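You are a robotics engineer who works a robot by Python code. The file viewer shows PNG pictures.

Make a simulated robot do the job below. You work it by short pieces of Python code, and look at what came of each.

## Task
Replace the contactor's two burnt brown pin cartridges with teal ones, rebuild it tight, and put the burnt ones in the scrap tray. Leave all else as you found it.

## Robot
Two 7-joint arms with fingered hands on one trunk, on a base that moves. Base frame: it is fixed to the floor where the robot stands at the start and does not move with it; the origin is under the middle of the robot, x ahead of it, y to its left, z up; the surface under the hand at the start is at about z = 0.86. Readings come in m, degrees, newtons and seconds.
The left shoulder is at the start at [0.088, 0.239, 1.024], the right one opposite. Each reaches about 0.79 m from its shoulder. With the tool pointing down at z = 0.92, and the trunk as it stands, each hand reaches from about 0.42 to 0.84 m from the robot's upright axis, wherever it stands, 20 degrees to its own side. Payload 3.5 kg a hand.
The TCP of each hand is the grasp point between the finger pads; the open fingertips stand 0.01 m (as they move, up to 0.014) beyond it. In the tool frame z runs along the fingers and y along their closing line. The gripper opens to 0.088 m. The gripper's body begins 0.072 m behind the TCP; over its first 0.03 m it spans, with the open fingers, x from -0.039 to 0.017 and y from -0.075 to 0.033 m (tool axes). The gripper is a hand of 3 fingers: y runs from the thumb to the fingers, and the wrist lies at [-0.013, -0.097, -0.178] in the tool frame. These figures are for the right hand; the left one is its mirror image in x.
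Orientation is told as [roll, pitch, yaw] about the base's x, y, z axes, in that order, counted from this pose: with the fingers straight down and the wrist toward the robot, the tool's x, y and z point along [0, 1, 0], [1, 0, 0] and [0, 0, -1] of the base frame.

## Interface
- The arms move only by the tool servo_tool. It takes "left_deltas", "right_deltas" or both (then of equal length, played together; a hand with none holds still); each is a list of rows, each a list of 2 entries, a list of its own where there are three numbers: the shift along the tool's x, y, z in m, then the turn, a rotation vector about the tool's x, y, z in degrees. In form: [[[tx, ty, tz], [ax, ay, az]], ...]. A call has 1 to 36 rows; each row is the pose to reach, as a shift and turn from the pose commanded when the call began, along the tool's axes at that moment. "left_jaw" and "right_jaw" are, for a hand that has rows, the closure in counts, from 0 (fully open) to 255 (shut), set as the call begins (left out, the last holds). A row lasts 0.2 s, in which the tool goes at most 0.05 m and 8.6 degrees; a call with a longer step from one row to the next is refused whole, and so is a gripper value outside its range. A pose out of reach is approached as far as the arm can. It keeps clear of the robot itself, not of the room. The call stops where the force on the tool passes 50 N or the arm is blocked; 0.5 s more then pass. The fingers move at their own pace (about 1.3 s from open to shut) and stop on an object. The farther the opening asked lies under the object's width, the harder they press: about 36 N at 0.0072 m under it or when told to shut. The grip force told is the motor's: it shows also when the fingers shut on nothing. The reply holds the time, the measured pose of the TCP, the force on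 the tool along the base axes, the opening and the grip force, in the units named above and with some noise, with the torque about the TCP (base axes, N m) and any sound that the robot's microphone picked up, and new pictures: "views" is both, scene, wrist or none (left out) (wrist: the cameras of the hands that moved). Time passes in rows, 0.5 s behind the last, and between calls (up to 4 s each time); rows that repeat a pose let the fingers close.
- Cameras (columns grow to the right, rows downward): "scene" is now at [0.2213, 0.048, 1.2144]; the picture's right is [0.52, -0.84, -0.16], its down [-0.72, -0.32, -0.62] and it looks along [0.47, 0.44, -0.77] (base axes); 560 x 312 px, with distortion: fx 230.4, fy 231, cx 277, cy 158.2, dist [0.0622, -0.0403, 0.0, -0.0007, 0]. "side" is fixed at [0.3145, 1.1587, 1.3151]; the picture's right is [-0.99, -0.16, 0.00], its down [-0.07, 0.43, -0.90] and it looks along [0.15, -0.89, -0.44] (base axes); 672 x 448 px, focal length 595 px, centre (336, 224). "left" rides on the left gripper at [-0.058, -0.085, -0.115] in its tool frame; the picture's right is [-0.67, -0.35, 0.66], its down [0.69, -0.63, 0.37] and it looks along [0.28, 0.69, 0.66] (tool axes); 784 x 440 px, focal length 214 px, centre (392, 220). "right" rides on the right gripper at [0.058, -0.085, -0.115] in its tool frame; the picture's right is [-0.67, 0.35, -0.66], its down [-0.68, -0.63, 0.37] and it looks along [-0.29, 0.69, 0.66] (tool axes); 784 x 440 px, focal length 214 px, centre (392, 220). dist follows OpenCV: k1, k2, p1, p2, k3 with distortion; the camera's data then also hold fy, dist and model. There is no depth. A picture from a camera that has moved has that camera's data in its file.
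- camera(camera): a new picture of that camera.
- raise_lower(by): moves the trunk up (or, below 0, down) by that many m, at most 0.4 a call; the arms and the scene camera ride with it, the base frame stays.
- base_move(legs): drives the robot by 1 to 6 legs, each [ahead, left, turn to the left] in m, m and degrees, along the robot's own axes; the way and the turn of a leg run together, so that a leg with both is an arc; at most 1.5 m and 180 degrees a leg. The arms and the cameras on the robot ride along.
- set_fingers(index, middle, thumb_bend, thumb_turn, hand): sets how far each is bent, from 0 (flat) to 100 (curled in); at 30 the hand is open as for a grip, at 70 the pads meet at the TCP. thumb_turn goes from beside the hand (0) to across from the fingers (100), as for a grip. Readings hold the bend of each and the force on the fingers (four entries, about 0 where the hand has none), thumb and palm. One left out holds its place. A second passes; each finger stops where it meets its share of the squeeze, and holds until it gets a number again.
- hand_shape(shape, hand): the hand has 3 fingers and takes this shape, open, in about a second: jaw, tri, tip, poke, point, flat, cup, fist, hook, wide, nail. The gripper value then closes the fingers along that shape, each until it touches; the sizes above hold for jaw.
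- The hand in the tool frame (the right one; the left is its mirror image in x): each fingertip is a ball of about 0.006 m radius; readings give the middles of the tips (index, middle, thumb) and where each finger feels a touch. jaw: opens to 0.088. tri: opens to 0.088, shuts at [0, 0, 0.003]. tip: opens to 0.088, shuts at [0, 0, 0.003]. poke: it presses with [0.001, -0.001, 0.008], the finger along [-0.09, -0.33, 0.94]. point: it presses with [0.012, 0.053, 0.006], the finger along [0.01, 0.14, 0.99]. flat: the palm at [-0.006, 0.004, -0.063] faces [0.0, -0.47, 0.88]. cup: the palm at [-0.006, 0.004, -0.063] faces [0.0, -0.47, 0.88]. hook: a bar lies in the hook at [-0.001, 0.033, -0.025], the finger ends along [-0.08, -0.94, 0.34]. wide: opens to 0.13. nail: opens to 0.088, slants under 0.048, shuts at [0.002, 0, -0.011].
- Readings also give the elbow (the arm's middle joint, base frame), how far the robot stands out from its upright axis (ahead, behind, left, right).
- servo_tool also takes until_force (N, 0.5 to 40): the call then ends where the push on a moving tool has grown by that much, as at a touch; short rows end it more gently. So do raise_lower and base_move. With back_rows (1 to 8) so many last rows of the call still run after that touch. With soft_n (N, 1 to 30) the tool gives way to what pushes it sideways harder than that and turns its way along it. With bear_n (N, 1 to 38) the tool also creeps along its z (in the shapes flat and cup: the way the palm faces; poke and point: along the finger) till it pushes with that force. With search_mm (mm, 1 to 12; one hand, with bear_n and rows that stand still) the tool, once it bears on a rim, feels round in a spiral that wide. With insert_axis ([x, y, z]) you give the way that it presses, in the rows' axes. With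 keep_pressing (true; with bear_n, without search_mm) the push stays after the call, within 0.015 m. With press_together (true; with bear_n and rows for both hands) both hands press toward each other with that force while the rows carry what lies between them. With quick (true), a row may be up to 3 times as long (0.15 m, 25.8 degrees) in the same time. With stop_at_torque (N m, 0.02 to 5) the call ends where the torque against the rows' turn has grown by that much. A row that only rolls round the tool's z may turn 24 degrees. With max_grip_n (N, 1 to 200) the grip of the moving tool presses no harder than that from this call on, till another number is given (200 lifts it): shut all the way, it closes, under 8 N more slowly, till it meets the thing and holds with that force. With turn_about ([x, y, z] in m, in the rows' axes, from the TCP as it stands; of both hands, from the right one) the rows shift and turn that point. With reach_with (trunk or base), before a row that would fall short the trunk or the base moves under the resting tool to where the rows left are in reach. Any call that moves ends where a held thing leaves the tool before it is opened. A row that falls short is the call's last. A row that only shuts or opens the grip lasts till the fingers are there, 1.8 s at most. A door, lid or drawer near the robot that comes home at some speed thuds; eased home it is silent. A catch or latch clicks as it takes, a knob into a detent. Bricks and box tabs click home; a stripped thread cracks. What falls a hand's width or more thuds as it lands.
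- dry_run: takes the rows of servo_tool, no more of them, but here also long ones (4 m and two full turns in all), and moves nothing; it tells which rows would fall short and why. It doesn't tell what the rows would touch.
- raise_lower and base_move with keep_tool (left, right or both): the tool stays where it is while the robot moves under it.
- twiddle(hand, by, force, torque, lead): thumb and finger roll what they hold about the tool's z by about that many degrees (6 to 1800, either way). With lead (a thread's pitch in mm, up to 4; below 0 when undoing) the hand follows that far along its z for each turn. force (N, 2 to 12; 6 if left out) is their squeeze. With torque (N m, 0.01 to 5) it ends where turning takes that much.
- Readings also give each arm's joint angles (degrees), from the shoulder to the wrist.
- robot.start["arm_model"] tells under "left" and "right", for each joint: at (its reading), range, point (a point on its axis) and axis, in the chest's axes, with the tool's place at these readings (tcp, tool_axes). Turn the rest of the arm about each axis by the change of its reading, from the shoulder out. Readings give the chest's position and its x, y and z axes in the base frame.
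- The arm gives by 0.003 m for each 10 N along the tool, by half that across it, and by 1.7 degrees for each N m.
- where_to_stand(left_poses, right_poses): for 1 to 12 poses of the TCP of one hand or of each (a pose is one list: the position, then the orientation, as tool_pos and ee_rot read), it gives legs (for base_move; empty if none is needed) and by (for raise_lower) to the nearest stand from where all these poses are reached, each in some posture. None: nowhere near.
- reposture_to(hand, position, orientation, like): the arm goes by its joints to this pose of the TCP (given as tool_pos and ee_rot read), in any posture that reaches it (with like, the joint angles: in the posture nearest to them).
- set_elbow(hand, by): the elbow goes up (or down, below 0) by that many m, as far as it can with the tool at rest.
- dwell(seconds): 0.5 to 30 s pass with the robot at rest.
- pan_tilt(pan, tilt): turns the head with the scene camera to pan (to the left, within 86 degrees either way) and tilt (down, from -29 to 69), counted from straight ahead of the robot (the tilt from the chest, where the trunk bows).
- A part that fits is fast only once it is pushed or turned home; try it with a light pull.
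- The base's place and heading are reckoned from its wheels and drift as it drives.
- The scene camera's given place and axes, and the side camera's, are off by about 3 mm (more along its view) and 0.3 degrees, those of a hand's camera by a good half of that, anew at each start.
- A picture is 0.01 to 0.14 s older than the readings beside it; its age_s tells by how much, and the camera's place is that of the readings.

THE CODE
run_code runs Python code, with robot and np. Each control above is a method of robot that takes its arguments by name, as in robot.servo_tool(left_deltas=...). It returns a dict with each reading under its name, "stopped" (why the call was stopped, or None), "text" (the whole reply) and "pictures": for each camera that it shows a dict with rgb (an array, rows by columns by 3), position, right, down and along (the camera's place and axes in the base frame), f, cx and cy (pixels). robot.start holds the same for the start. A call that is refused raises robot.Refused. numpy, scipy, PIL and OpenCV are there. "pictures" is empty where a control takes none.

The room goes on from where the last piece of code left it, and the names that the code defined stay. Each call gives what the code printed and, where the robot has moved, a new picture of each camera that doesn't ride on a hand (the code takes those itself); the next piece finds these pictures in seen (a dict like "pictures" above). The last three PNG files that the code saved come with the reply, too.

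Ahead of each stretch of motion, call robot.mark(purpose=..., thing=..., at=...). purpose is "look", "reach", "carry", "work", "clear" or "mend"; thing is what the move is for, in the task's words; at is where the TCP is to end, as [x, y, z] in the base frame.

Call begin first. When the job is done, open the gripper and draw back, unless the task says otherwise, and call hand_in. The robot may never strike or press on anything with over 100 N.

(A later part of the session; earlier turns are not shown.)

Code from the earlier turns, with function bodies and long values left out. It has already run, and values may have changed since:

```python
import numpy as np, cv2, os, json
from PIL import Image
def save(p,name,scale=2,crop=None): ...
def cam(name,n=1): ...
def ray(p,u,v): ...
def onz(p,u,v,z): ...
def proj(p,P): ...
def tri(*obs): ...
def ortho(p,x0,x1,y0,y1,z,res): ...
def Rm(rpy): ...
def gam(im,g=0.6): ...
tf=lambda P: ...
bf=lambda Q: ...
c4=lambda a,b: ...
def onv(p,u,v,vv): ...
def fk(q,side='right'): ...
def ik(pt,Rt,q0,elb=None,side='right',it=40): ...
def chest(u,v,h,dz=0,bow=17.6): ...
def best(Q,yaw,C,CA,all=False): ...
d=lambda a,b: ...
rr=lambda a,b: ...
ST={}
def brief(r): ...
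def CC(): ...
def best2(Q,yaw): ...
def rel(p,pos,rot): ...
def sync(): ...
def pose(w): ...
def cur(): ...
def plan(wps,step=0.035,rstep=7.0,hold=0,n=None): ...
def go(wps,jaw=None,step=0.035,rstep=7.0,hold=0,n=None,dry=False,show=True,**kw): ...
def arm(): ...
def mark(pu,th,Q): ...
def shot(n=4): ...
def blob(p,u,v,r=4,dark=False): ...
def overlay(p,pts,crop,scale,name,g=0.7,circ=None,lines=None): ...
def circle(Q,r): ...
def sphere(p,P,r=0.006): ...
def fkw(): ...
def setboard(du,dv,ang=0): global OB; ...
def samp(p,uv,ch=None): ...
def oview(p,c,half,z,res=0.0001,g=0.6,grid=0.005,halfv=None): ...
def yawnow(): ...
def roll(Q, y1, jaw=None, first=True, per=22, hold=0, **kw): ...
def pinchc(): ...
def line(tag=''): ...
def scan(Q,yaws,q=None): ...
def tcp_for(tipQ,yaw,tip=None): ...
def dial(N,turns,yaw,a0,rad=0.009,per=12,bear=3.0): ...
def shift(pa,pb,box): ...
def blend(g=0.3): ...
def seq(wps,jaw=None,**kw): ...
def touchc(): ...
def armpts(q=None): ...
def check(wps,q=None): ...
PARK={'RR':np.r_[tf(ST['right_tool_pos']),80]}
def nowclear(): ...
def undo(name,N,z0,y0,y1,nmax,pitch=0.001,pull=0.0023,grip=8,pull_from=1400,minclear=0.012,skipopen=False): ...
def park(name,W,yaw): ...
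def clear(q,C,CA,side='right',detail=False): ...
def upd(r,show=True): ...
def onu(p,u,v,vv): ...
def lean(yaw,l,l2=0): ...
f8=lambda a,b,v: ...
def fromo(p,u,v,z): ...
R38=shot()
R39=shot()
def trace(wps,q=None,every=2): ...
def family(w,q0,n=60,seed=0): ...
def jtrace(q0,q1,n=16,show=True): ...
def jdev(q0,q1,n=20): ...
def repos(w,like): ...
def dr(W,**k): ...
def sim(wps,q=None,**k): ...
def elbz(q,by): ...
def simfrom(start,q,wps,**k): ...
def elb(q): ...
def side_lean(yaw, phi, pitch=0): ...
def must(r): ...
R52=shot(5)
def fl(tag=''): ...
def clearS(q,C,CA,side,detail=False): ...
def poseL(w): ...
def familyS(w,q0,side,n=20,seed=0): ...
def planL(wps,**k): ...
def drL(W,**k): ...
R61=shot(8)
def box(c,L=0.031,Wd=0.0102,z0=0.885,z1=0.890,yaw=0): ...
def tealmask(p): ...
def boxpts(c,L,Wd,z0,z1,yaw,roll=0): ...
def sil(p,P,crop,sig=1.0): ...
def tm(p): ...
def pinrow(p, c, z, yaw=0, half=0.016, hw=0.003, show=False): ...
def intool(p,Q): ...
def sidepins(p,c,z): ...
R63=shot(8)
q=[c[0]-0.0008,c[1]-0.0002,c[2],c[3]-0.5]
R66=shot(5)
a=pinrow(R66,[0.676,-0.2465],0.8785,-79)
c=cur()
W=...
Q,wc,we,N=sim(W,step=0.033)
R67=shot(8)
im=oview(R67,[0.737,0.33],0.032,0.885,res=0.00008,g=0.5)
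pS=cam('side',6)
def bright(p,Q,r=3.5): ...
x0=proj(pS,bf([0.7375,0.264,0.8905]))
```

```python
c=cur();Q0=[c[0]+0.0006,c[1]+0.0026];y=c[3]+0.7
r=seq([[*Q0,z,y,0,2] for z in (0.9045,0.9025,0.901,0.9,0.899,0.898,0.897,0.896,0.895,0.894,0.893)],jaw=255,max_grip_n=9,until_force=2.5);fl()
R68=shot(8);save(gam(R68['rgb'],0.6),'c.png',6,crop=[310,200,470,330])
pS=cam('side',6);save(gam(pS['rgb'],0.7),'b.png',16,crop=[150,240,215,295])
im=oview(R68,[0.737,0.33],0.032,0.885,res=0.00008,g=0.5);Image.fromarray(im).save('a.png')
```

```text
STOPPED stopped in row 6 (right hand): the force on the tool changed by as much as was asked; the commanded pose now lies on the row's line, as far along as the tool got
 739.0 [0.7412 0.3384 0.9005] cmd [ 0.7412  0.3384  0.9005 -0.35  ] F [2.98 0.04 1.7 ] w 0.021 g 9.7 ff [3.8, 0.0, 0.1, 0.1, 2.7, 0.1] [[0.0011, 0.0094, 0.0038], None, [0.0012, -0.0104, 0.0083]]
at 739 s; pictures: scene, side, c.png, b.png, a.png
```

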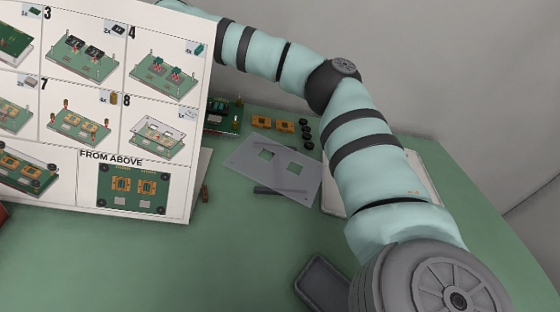

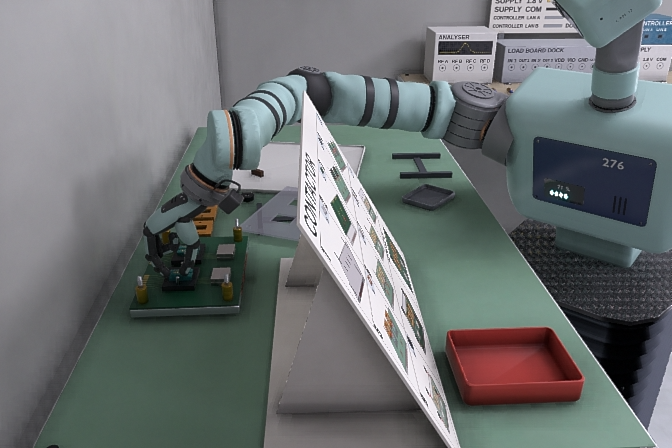

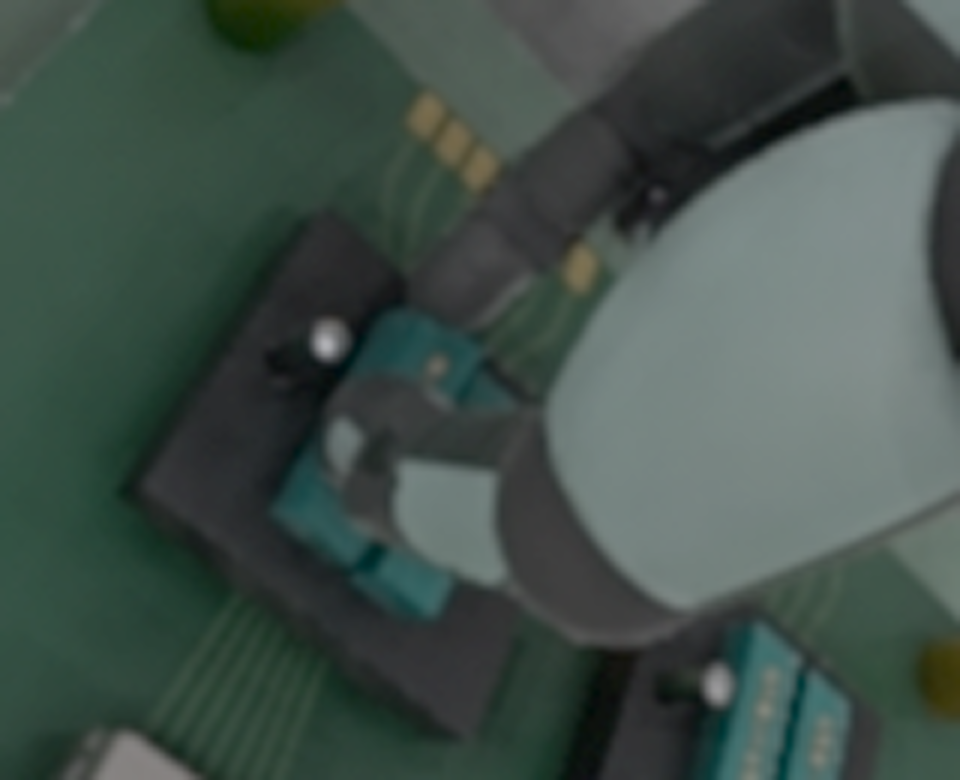

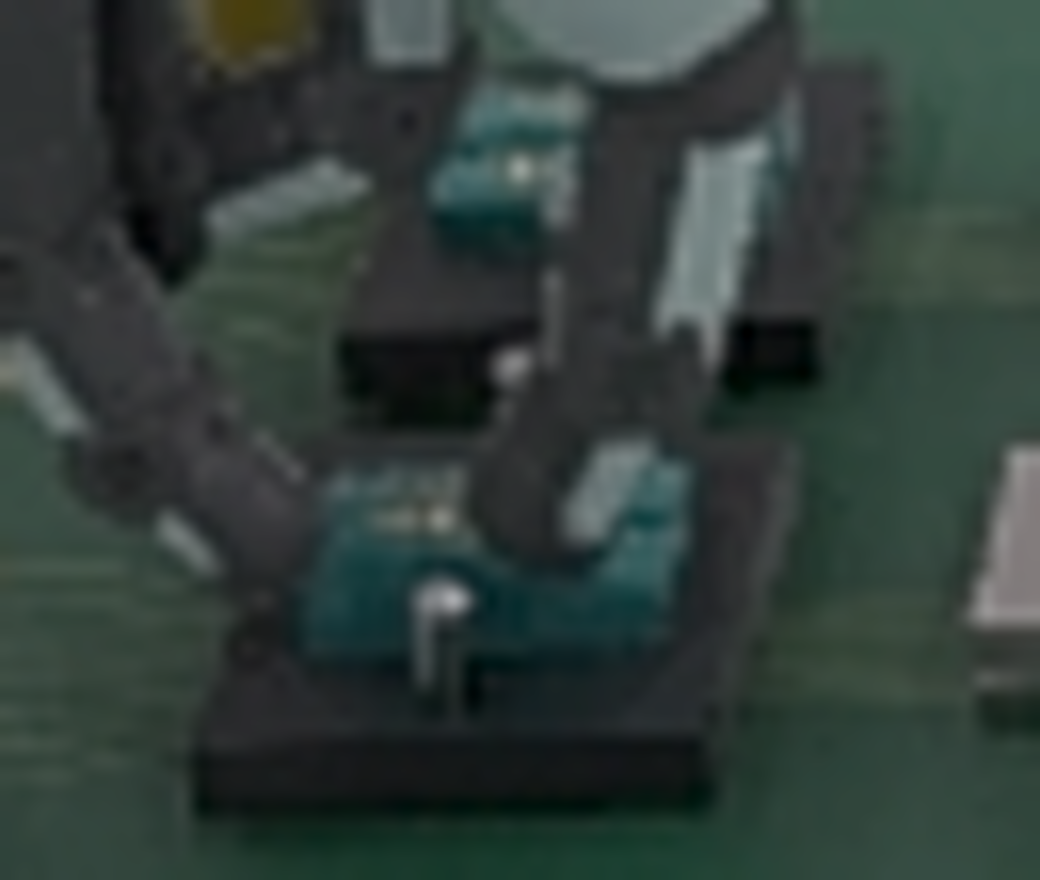

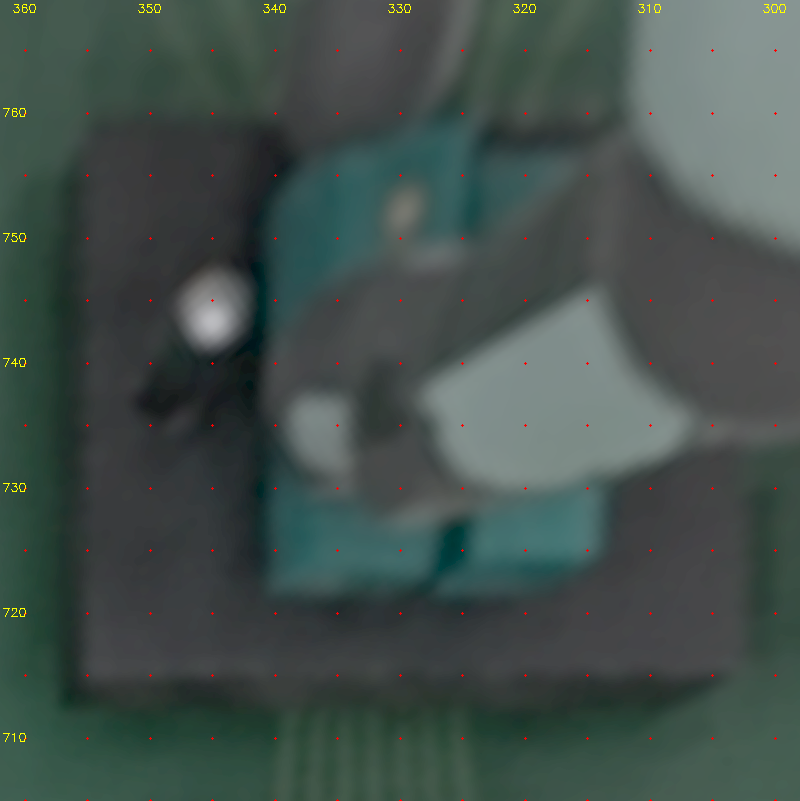

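```python
c=cur();mark('work','press the second teal cartridge home',[0.742,0.336,0.899])
must(seq([None,[c[0],c[1],c[2]+0.002,c[3],0,2],[c[0]-0.001,c[1]-0.001,c[2]+0.005,c[3],0,1],[c[0]-0.002,c[1]-0.002,c[2]+0.008,c[3],0,0]],jaw=165));fl()
R69=shot(8);save(gam(R69['rgb'],0.6),'c.png',6,crop=[310,200,470,330])
pS=cam('side',6);save(gam(pS['rgb'],0.7),'b.png',16,crop=[150,240,215,295])
im=oview(R69,[0.737,0.33],0.032,0.890,res=0.00008,g=0.5);Image.fromarray(im).save('a.png')
```

```text
740.7 [0.7382 0.3362 0.9082] cmd [ 0.7392  0.3364  0.9085 -0.35  ] F [0.35 0.64 0.7 ] w 0.0303 g 0.1 ff [0.0, 0.0, 0.1, 0.0, 0.0, 0.0] None
at 741 s; pictures: scene, side, c.png, b.png, a.png
```

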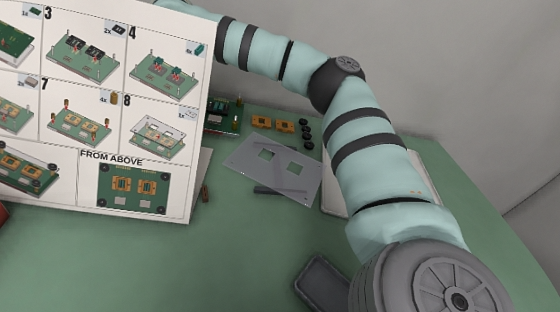

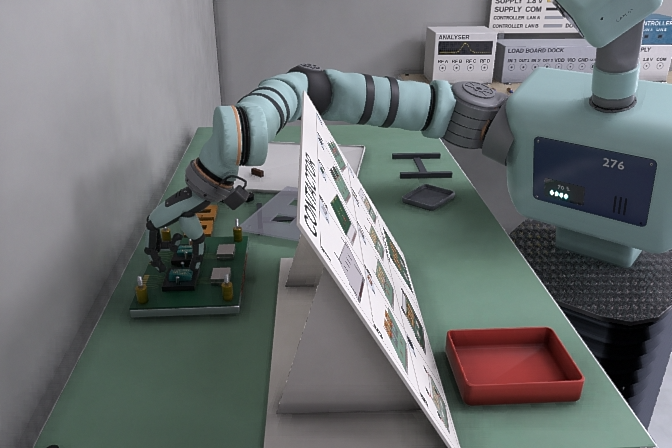

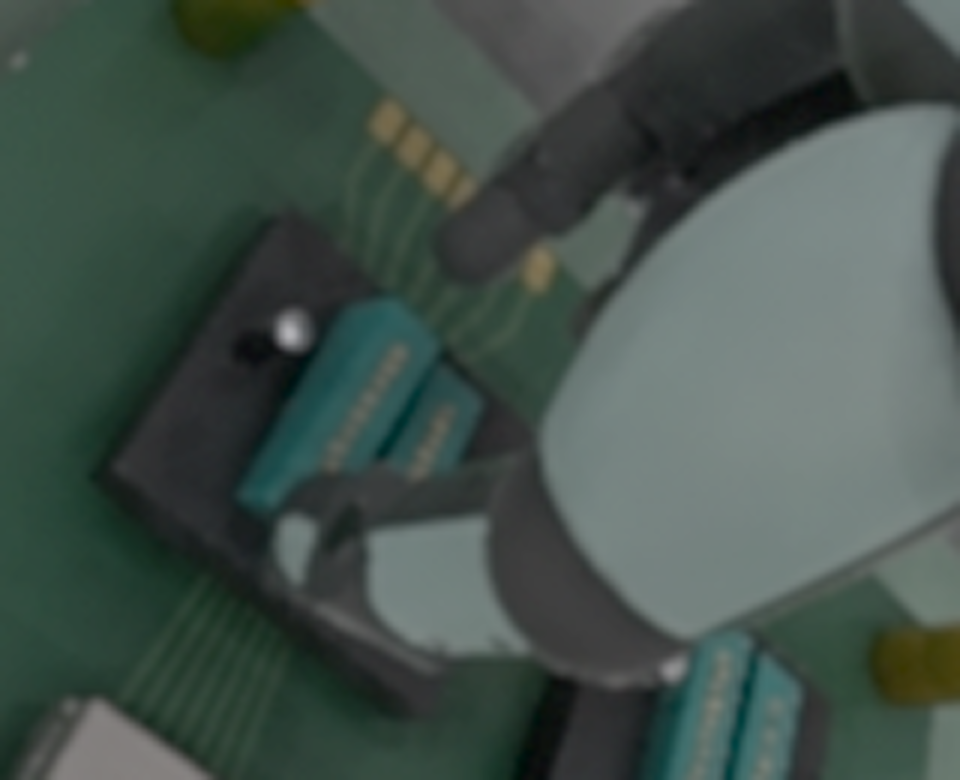

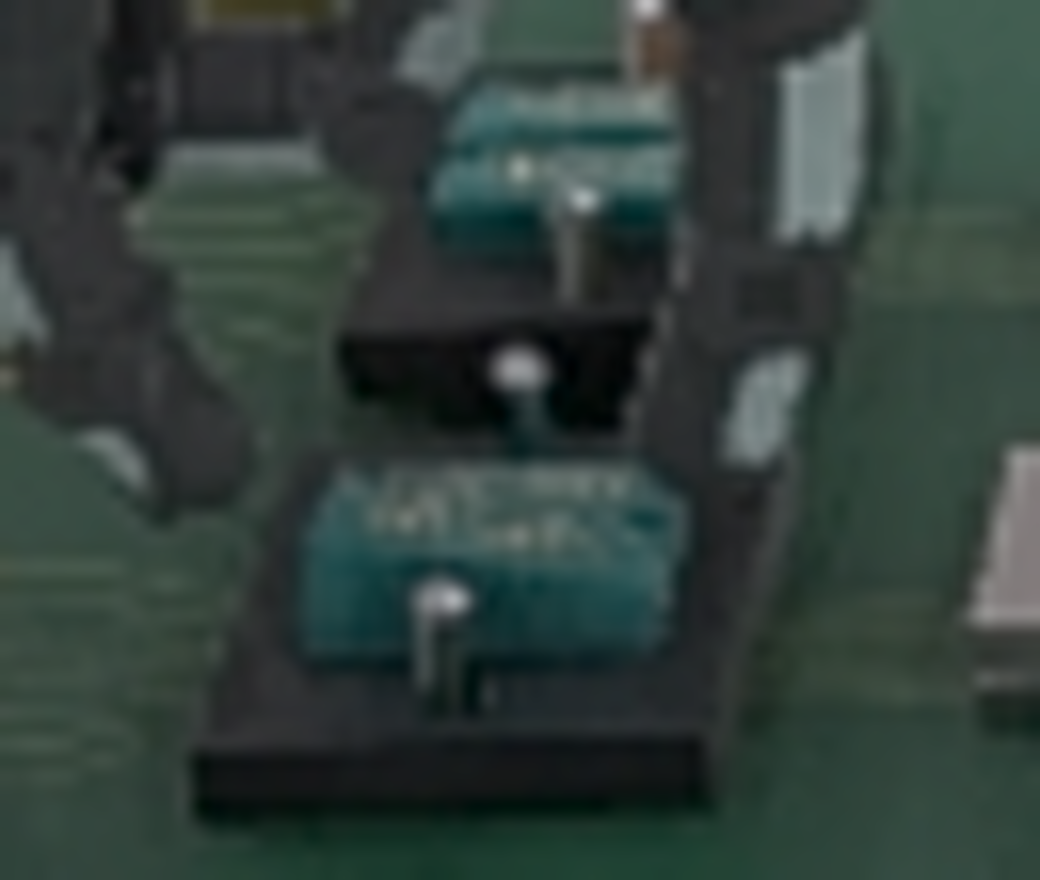

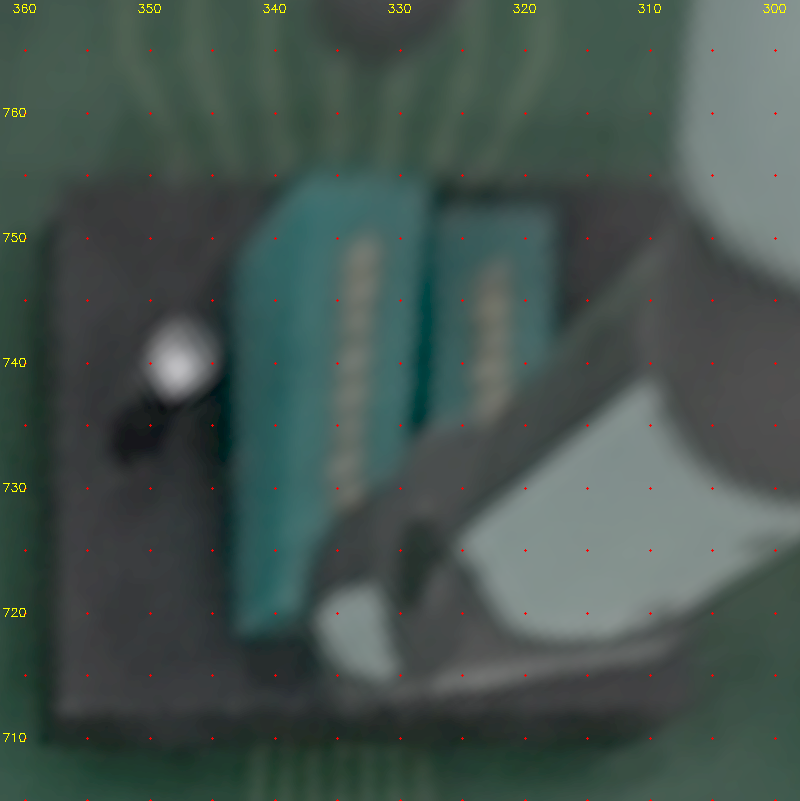

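```python
c=cur();Q0=[c[0]+0.0018,c[1]-0.001];y=c[3]
must(seq([[*Q0,c[2]+0.001,y]]*2,jaw=255,max_grip_n=12));fl()
r=seq([[*Q0,z,y] for z in np.arange(0.907,0.8945,-0.0012)],jaw=255,max_grip_n=12,until_force=8);fl()
R70=shot(6);save(gam(R70['rgb'],0.6),'c.png',6,crop=[310,200,470,330])
pS=cam('side',6);save(gam(pS['rgb'],0.7),'b.png',16,crop=[150,240,215,295])
```

```text
741.5 [0.7405 0.3356 0.91  ] cmd [ 0.741   0.3354  0.9095 -0.35  ] F [-0.7  -0.36  0.  ] w 0.0119 g 0.0 ff [0.1, 0.0, 0.0, 0.0, 0.0, 0.0] None
STOPPED stopped in row 11 (right hand): the force on the tool changed by as much as was asked; the commanded pose now lies on the row's line, as far along as the tool got
 744.5 [0.7404 0.3357 0.8985] cmd [ 0.7404  0.3357  0.8985 -0.35  ] F [ 0.13 -0.34  1.2 ] w 0.0 g 11.9 ff [0.1, 0.1, 0.0, 0.0, 0.1, 0.1] None
at 744 s; pictures: scene, side, c.png, b.png
```

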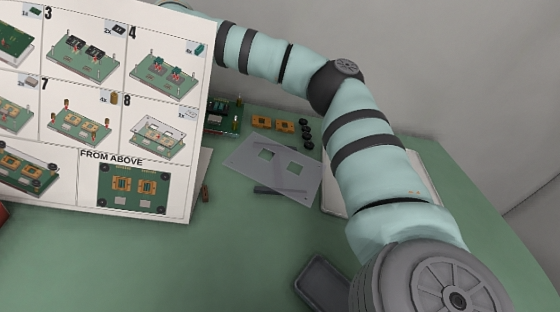

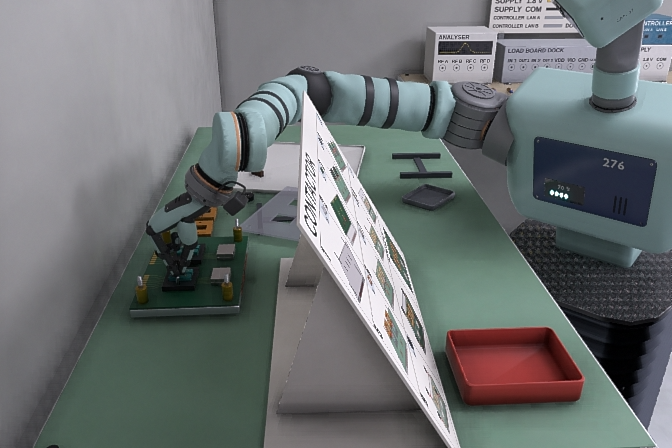

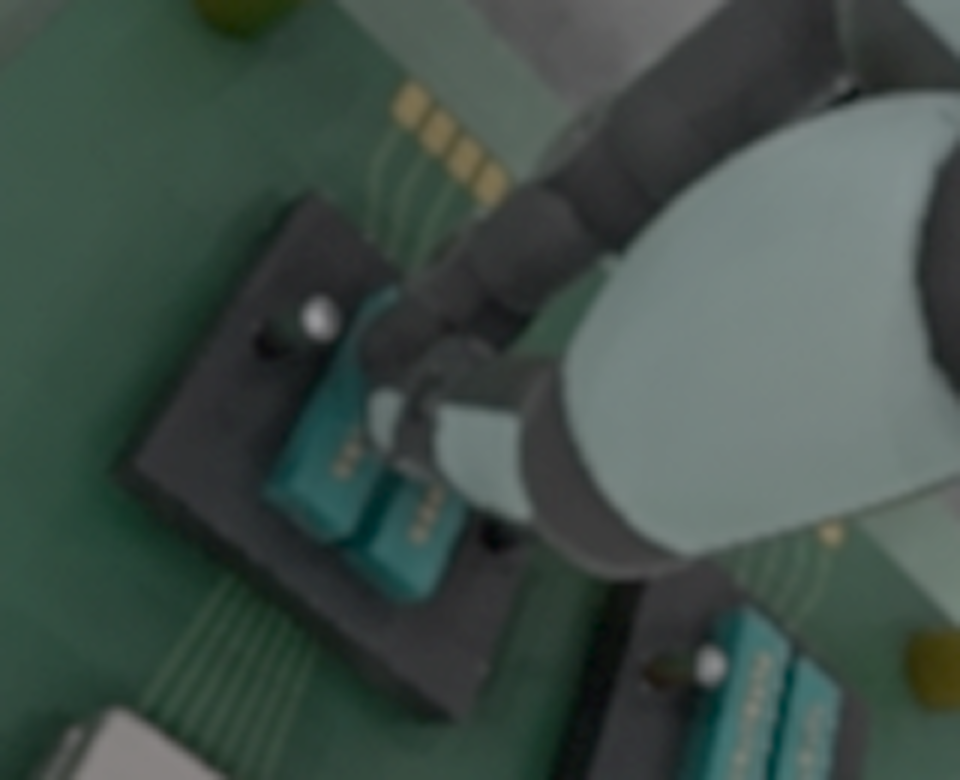

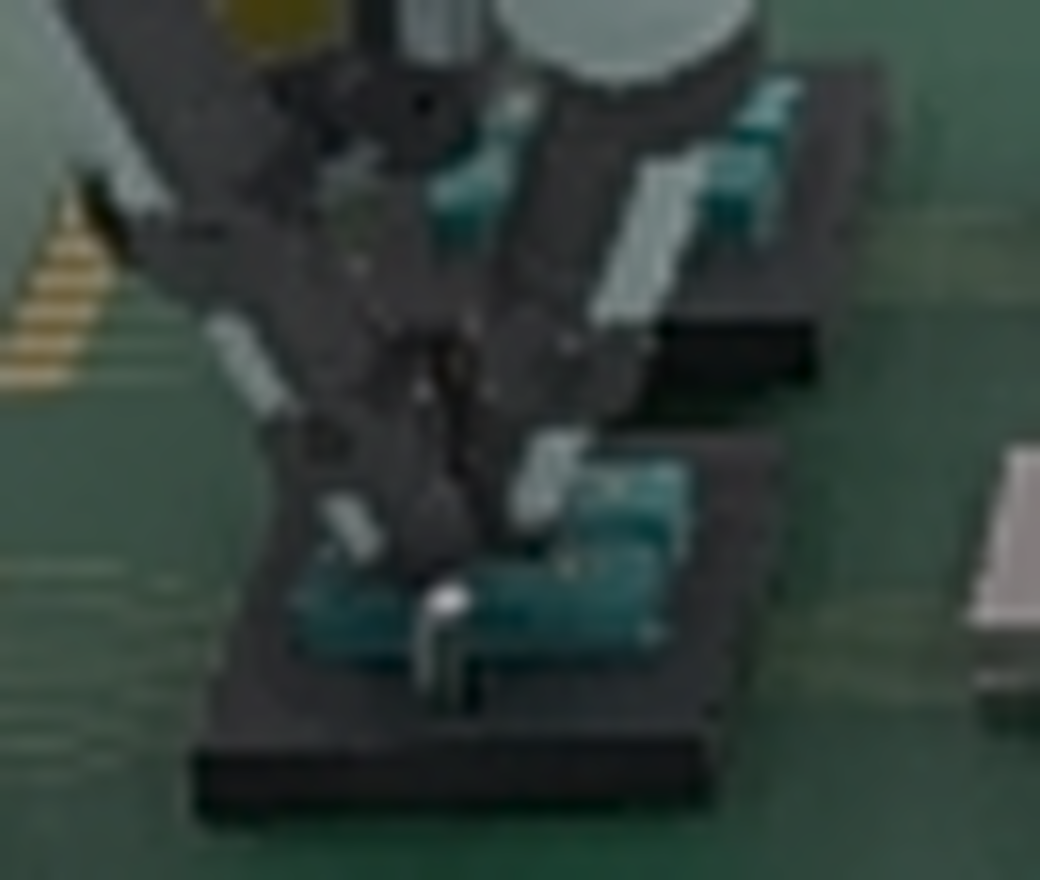

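```python
c=cur();mark('clear','teal cartridge',[0.738,0.315,0.922])
must(go([[c[0],c[1],0.912,0],[0.738,0.315,0.922,0]],jaw=150));blend(0.5)
R71=shot(8);save(gam(R71['rgb'],0.6),'c.png',5,crop=[270,190,470,350])
im=oview(R71,[0.737,0.33],0.032,0.890,res=0.00008,g=0.5);Image.fromarray(im).save('a.png')
pS=cam('side',8);save(gam(pS['rgb'],0.7),'b.png',16,crop=[150,236,215,295])
print(pinrow(R71,[0.738,0.335],0.8905),pinrow(R71,[0.738,0.322],0.8905))
```

```text
t 745.3 uvz [0.7375 0.3147 0.9234] rot -0.1 -0.3 0.2 F [-0.9  0.6  0. ] tq [-0.04, 0.03, 0.01] w 0.0279 g 0.0 ff [0.1, 0.0, 0.0, 0.0, 0.0, 0.0]
    {"right joints allow a turn about the tool's z of": [70.0, -120.0]}
    q [105.1, 74.1, -77.3, 81.5, 96.5, -101.9, 110.7] elbow [0.549 0.025 1.083] clear fore2 0.03 trunk -0.109
{'far': array([0.7484, 0.3363]), 'near': array([0.7266, 0.3361]), 'mid': array([0.738 , 0.3362]), 'yaw': np.float64(0.57)} {'far': array([0.7486, 0.3236]), 'near': array([0.7266, 0.3234]), 'mid': array([0.738 , 0.3235]), 'yaw': np.float64(0.56)}
at 745 s; pictures: scene, side, c.png, a.png, b.png
```

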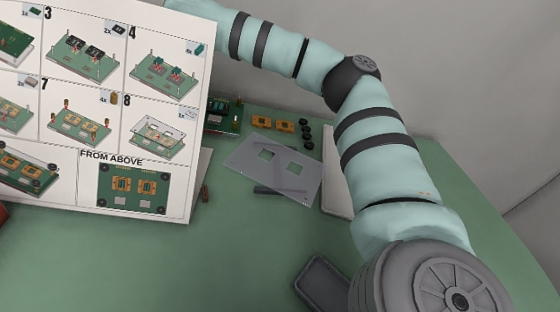

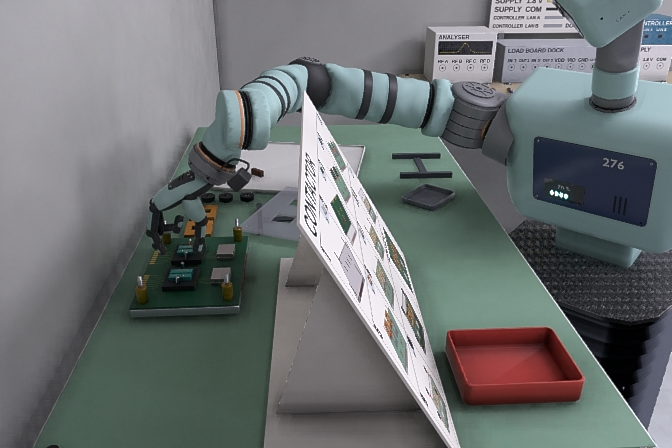

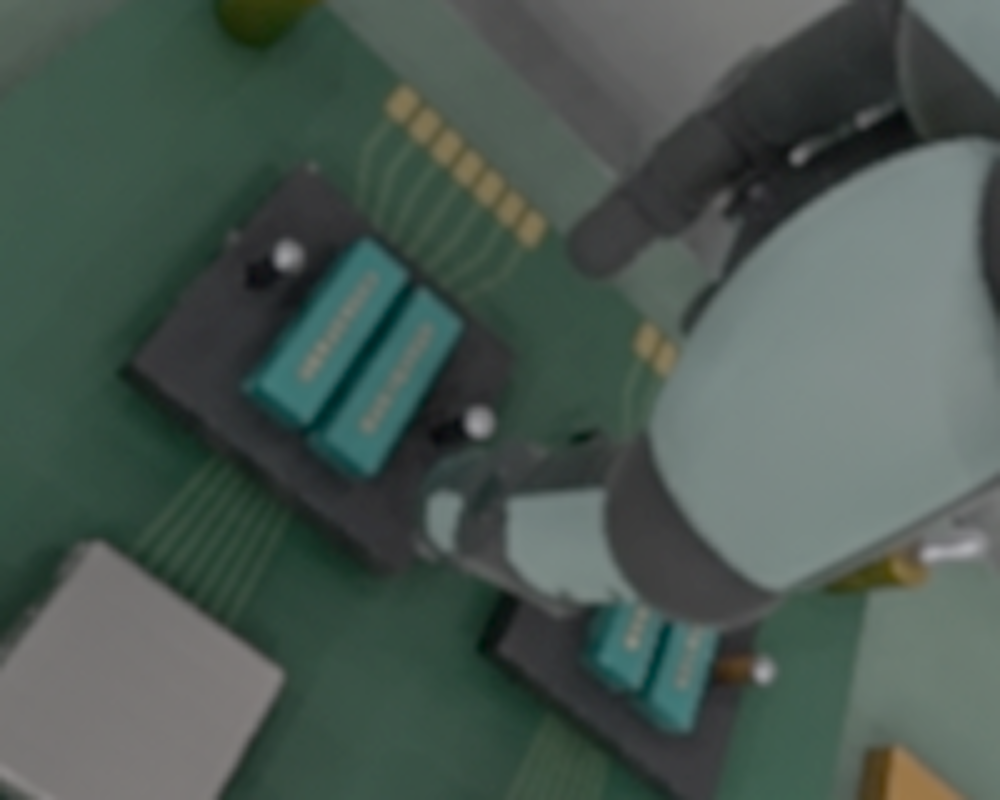

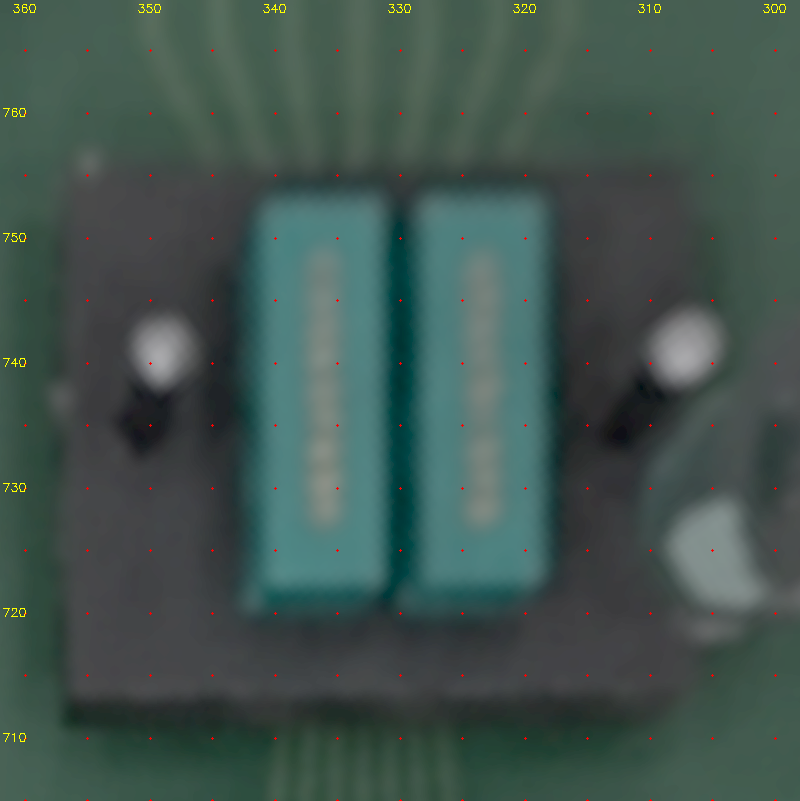

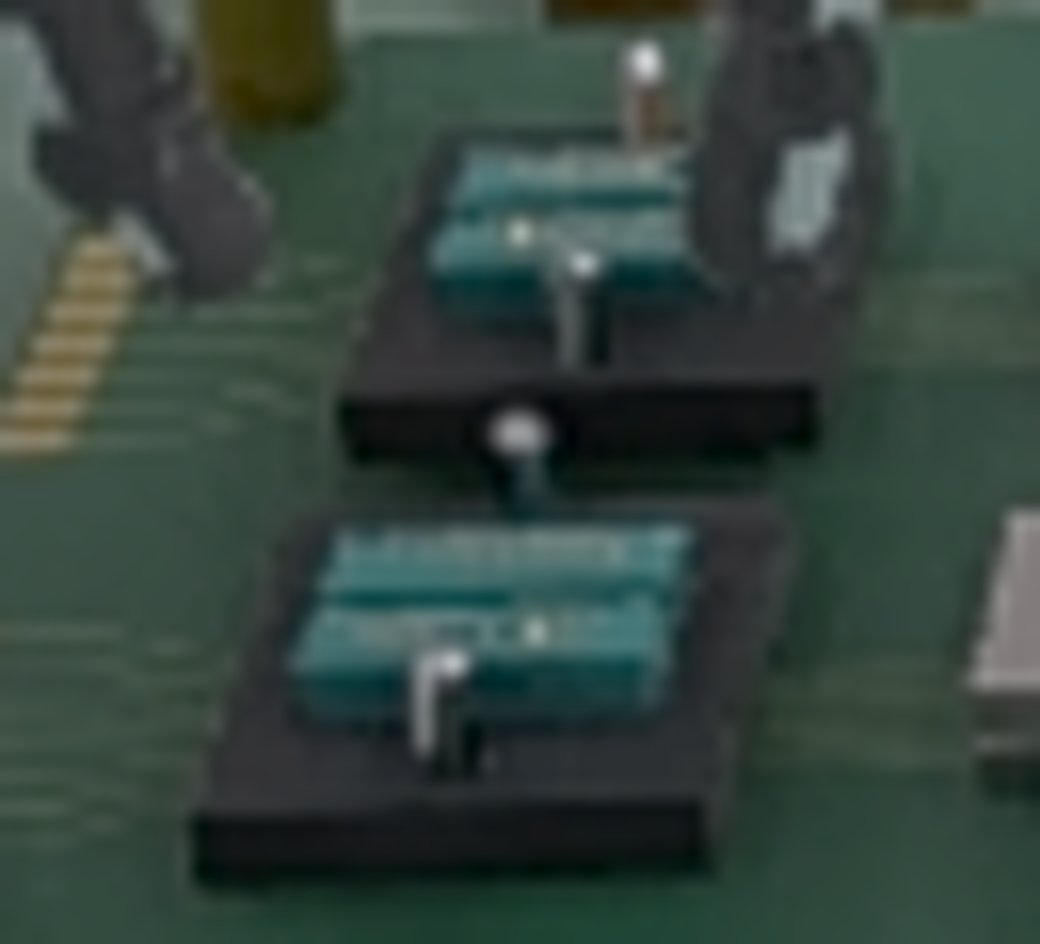

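```python
G=PARK['GL'];print(G,PARK['GR'])
mark('reach','left orange guide',G[:3])
upd(robot.hand_shape(shape='jaw',hand='right'),False)
W=[[0.737,0.28,0.936,0],[0.738,0.20,0.936,0],[G[0],G[1]+0.008,0.91,0],[G[0],G[1],0.888,0]]
Q,wc,we,N=sim(W);print(N,round(wc,3),round(we,3),Q[-1].round())
assert wc>0.02
must(go(W,jaw=92));blend(0.5)
R72=shot(6);save(gam(R72['rgb'],0.8),'c.png',5,crop=[290,190,490,350])
im=oview(R72,[0.741,0.141],0.04,0.8696,res=0.0001,g=0.8);Image.fromarray(im).save('a.png')
a=np.hstack([gam(R38['rgb'],0.7)[200:340,300:470],gam(R39['rgb'],0.7)[200:340,300:470]]);save(a,'b.png',4)
print(tf(R38['tp']),tf(R39['tp']))
```

```text
[0.7411 0.1412 0.8705 0.    ] [0.7429 0.072  0.87   0.    ]
8 0.032 0.0 [ 93. 104. -79. 104.  92. -83. 101.]
t 748.3 uvz [0.7426 0.1401 0.8856] rot -0.2 -0.2 0.2 F [ 0.5 -0.2 -0.6] tq [-0.02, 0.03, 0.0] w 0.0555 g 0.0 ff [0.0, 0.0, 0.0, 0.0, 0.0, 0.0]
    {"right joints allow a turn about the tool's z of": [60.0, -130.0]}
    q [91.9, 104.7, -76.9, 104.6, 91.4, -83.3, 101.0] elbow [ 0.512 -0.129  1.098] clear palm 0.071 trunk -0.109
[0.7353 0.3285 0.8922] [0.7365 0.3298 0.9136]
at 748 s; pictures: scene, side, c.png, a.png, b.png
```

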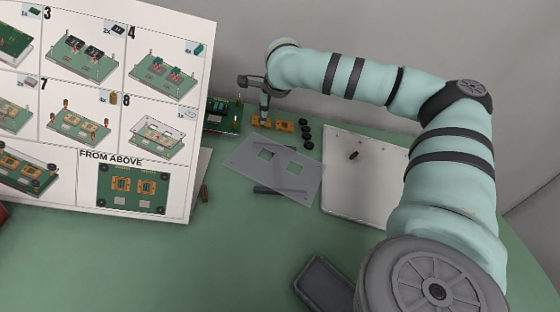

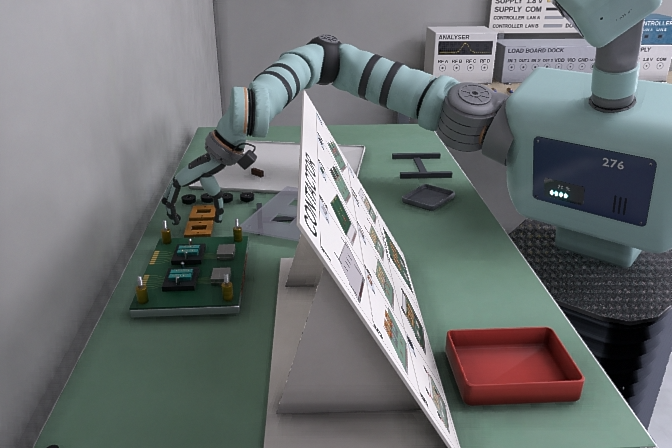

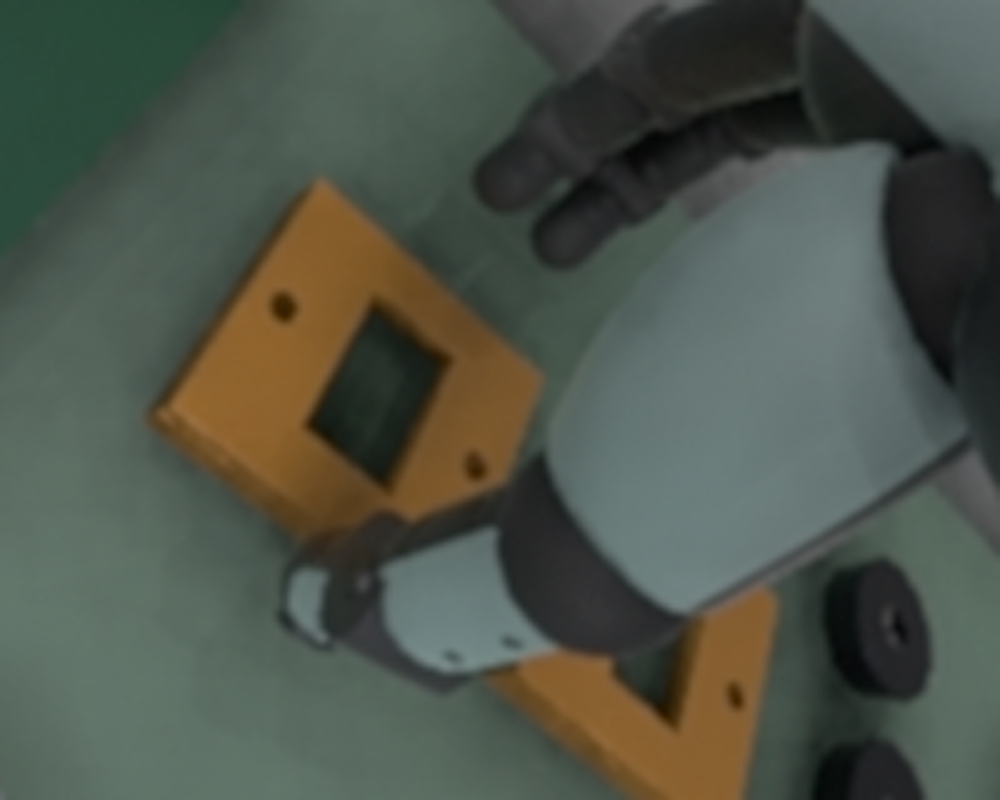

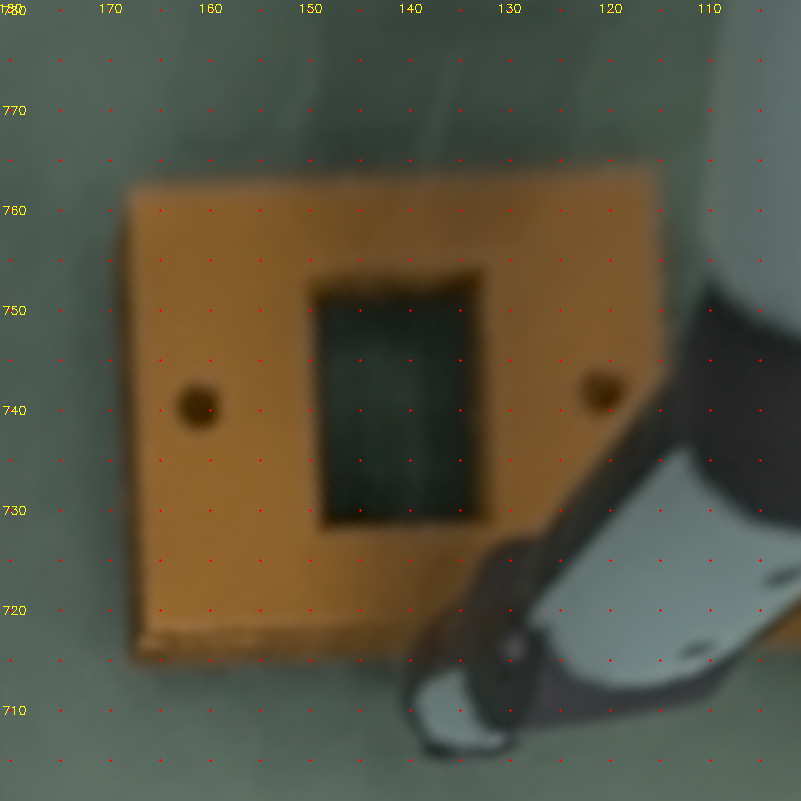

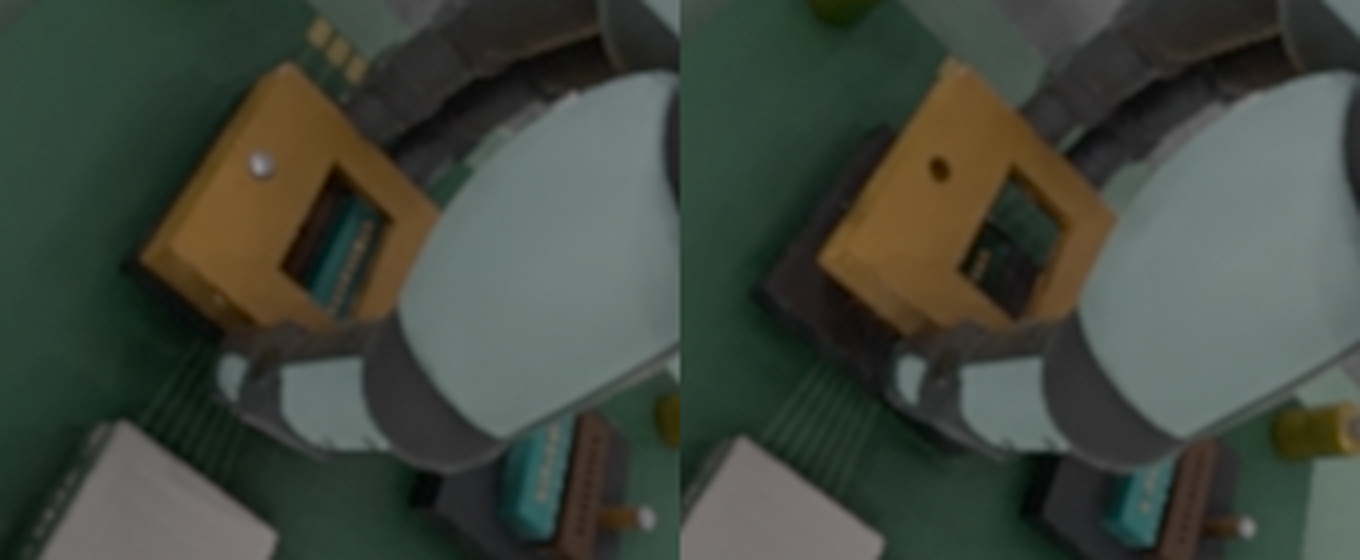

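```python
c=cur();Q0=[c[0]-0.0022,c[1]+0.001]
r=go([[*Q0,0.878,0],[*Q0,0.866,0]],jaw=98,n=8,until_force=3);fl()
must(seq([None]*4,jaw=255,max_grip_n=14));fl('grip');print(ST['right_fingertips'])
R73=shot(6);save(gam(R73['rgb'],0.8),'c.png',5,crop=[290,190,490,350])
im=oview(R73,[0.741,0.141],0.04,0.8696,res=0.0001,g=0.8);Image.fromarray(im).save('a.png')
```

```text
STOPPED: stopped in row 8 (right hand): the force on the tool changed by as much as was asked; the commanded pose now lies on the row's line, as far along as the tool got
t 750.6 uvz [0.74   0.1408 0.8705] rot -0.2 -0.2 0.2 F [0.4 0.  0.6] tq [-0.04, 0.01, 0.03] w 0.0541 g 0.1 ff [0.0, 0.8, 0.0, 0.0, 0.9, 0.1]
    {"right joints allow a turn about the tool's z of": [60.0, -130.0], 'stopped in row 8 (right hand)': "the force on the tool changed by as much as was asked; the commanded pose now lies on the row's line, as far along as the tool got"}
    q [90.1, 104.1, -77.6, 105.5, 89.0, -81.3, 102.6] elbow [ 0.513 -0.125  1.097] clear palm 0.074 trunk -0.109
 750.6 [0.74   0.1408 0.8705] cmd [0.74   0.1408 0.8705 0.25  ] F [0.41 0.01 0.6 ] w 0.0541 g 0.1 ff [0.0, 0.8, 0.0, 0.0, 0.9, 0.1] [None, [-0.0059, 0.0325, 0.0103], [0.0026, -0.0378, 0.0085]]
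grip 752.1 [0.7397 0.1411 0.8709] cmd [0.74   0.1408 0.8705 0.25  ] F [ 0.91 -0.04  2.37] w 0.0382 g 14.2 ff [8.0, 4.6, 0.0, 0.0, 12.8, 0.1] [[0.0052, 0.0212, 0.0037], [-0.009, 0.0211, 0.0036], [-0.0001, -0.0224, 0.0036]]
[[0.0049, 0.0228, 0.0031], [-0.0088, 0.0257, 0.0029], [0.0002, -0.0269, 0.0023]]
at 752 s; pictures: scene, side, c.png, a.png
```

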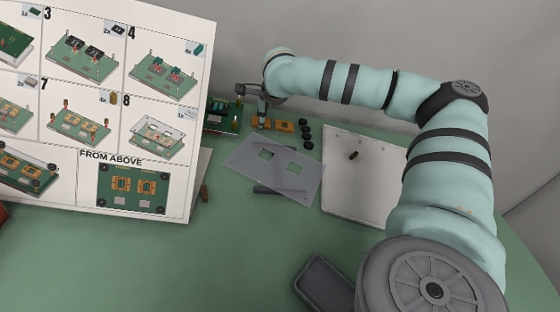

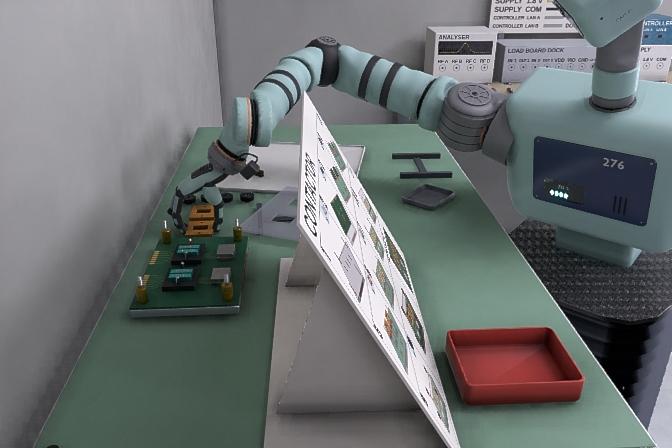

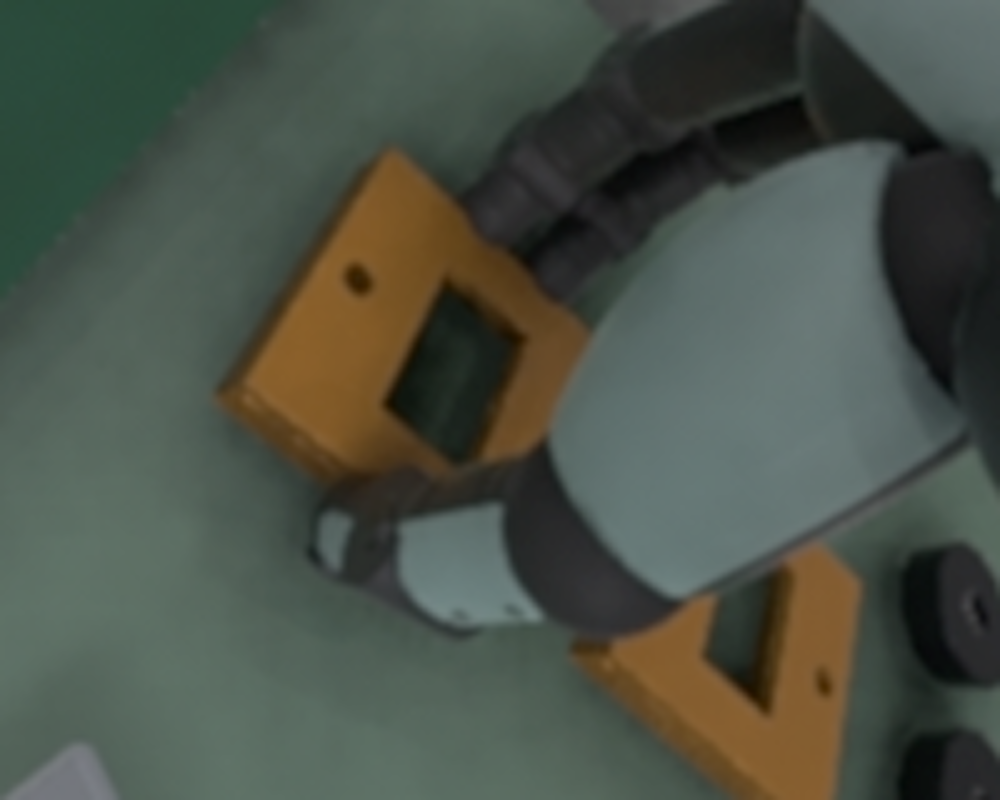

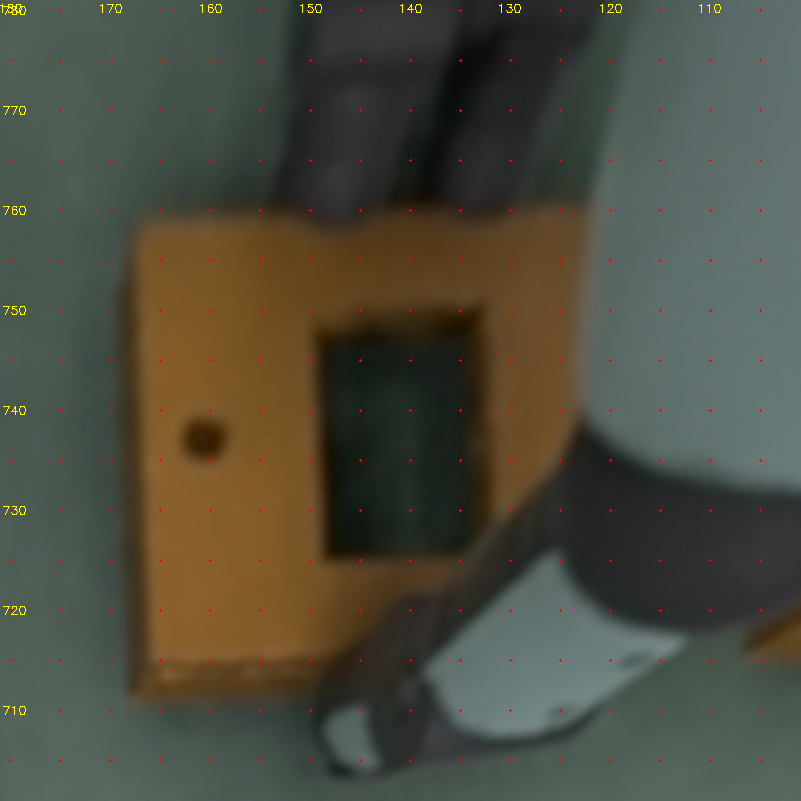

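```python
c=cur()
W=[[c[0],c[1]+0.002,0.90,0],[0.739,0.185,0.93,-0.5],[0.7385,0.27,0.93,-1.5],[0.7385,0.322,0.921,-1.8],[0.7385,0.3295,0.912,-1.8]]
Q,wc,we,N=sim(W,step=0.028);print(N,round(wc,3),round(we,3),Q[-1].round());assert wc>0.02
mark('carry','left orange guide onto its dowels',[0.7385,0.3295,0.8955])
must(go(W,jaw=255,max_grip_n=14,step=0.028));blend(0.5);fl()
R74=shot(8);save(gam(R74['rgb'],0.7),'c.png',5,crop=[270,190,470,350])
zt=tf(R74['tp'])[2]-0.0012
im=oview(R74,[0.738,0.33],0.04,zt,res=0.0001,g=0.7);im2=oview(R74,[0.738,0.33],0.04,0.885,res=0.0001,g=0.5);Image.fromarray(np.hstack([im,im2])).save('a.png')
pS=cam('side',8);save(gam(pS['rgb'],0.7),'b.png',14,crop=[145,230,220,295])
```

```text
11 0.033 0.0 [ 103.   69.  -75.   76.   95. -103.  112.]
t 754.8 uvz [0.7381 0.3292 0.9112] rot 0.1 0.2 -1.8 F [-0.  -0.6  0.2] tq [-0.01, 0.01, -0.03] w 0.0377 g 13.9 ff [9.0, 4.8, 0.0, 0.1, 13.7, 0.0]
    {"right joints allow a turn about the tool's z of": [60.0, -110.0]}
    q [102.2, 70.2, -73.5, 77.8, 95.2, -104.5, 113.0] elbow [0.555 0.043 1.072] clear fore2 0.036 trunk -0.109
 754.8 [0.7381 0.3292 0.9112] cmd [ 0.7383  0.3294  0.9116 -1.8175] F [-0.03 -0.61  0.2 ] w 0.0377 g 13.9 ff [9.0, 4.8, 0.0, 0.1, 13.7, 0.0] [[0.0038, 0.0212, 0.0027], [-0.0101, 0.0203, 0.0027], [0.0004, -0.0227, 0.0028]]
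at 755 s; pictures: scene, side, c.png, a.png, b.png
```

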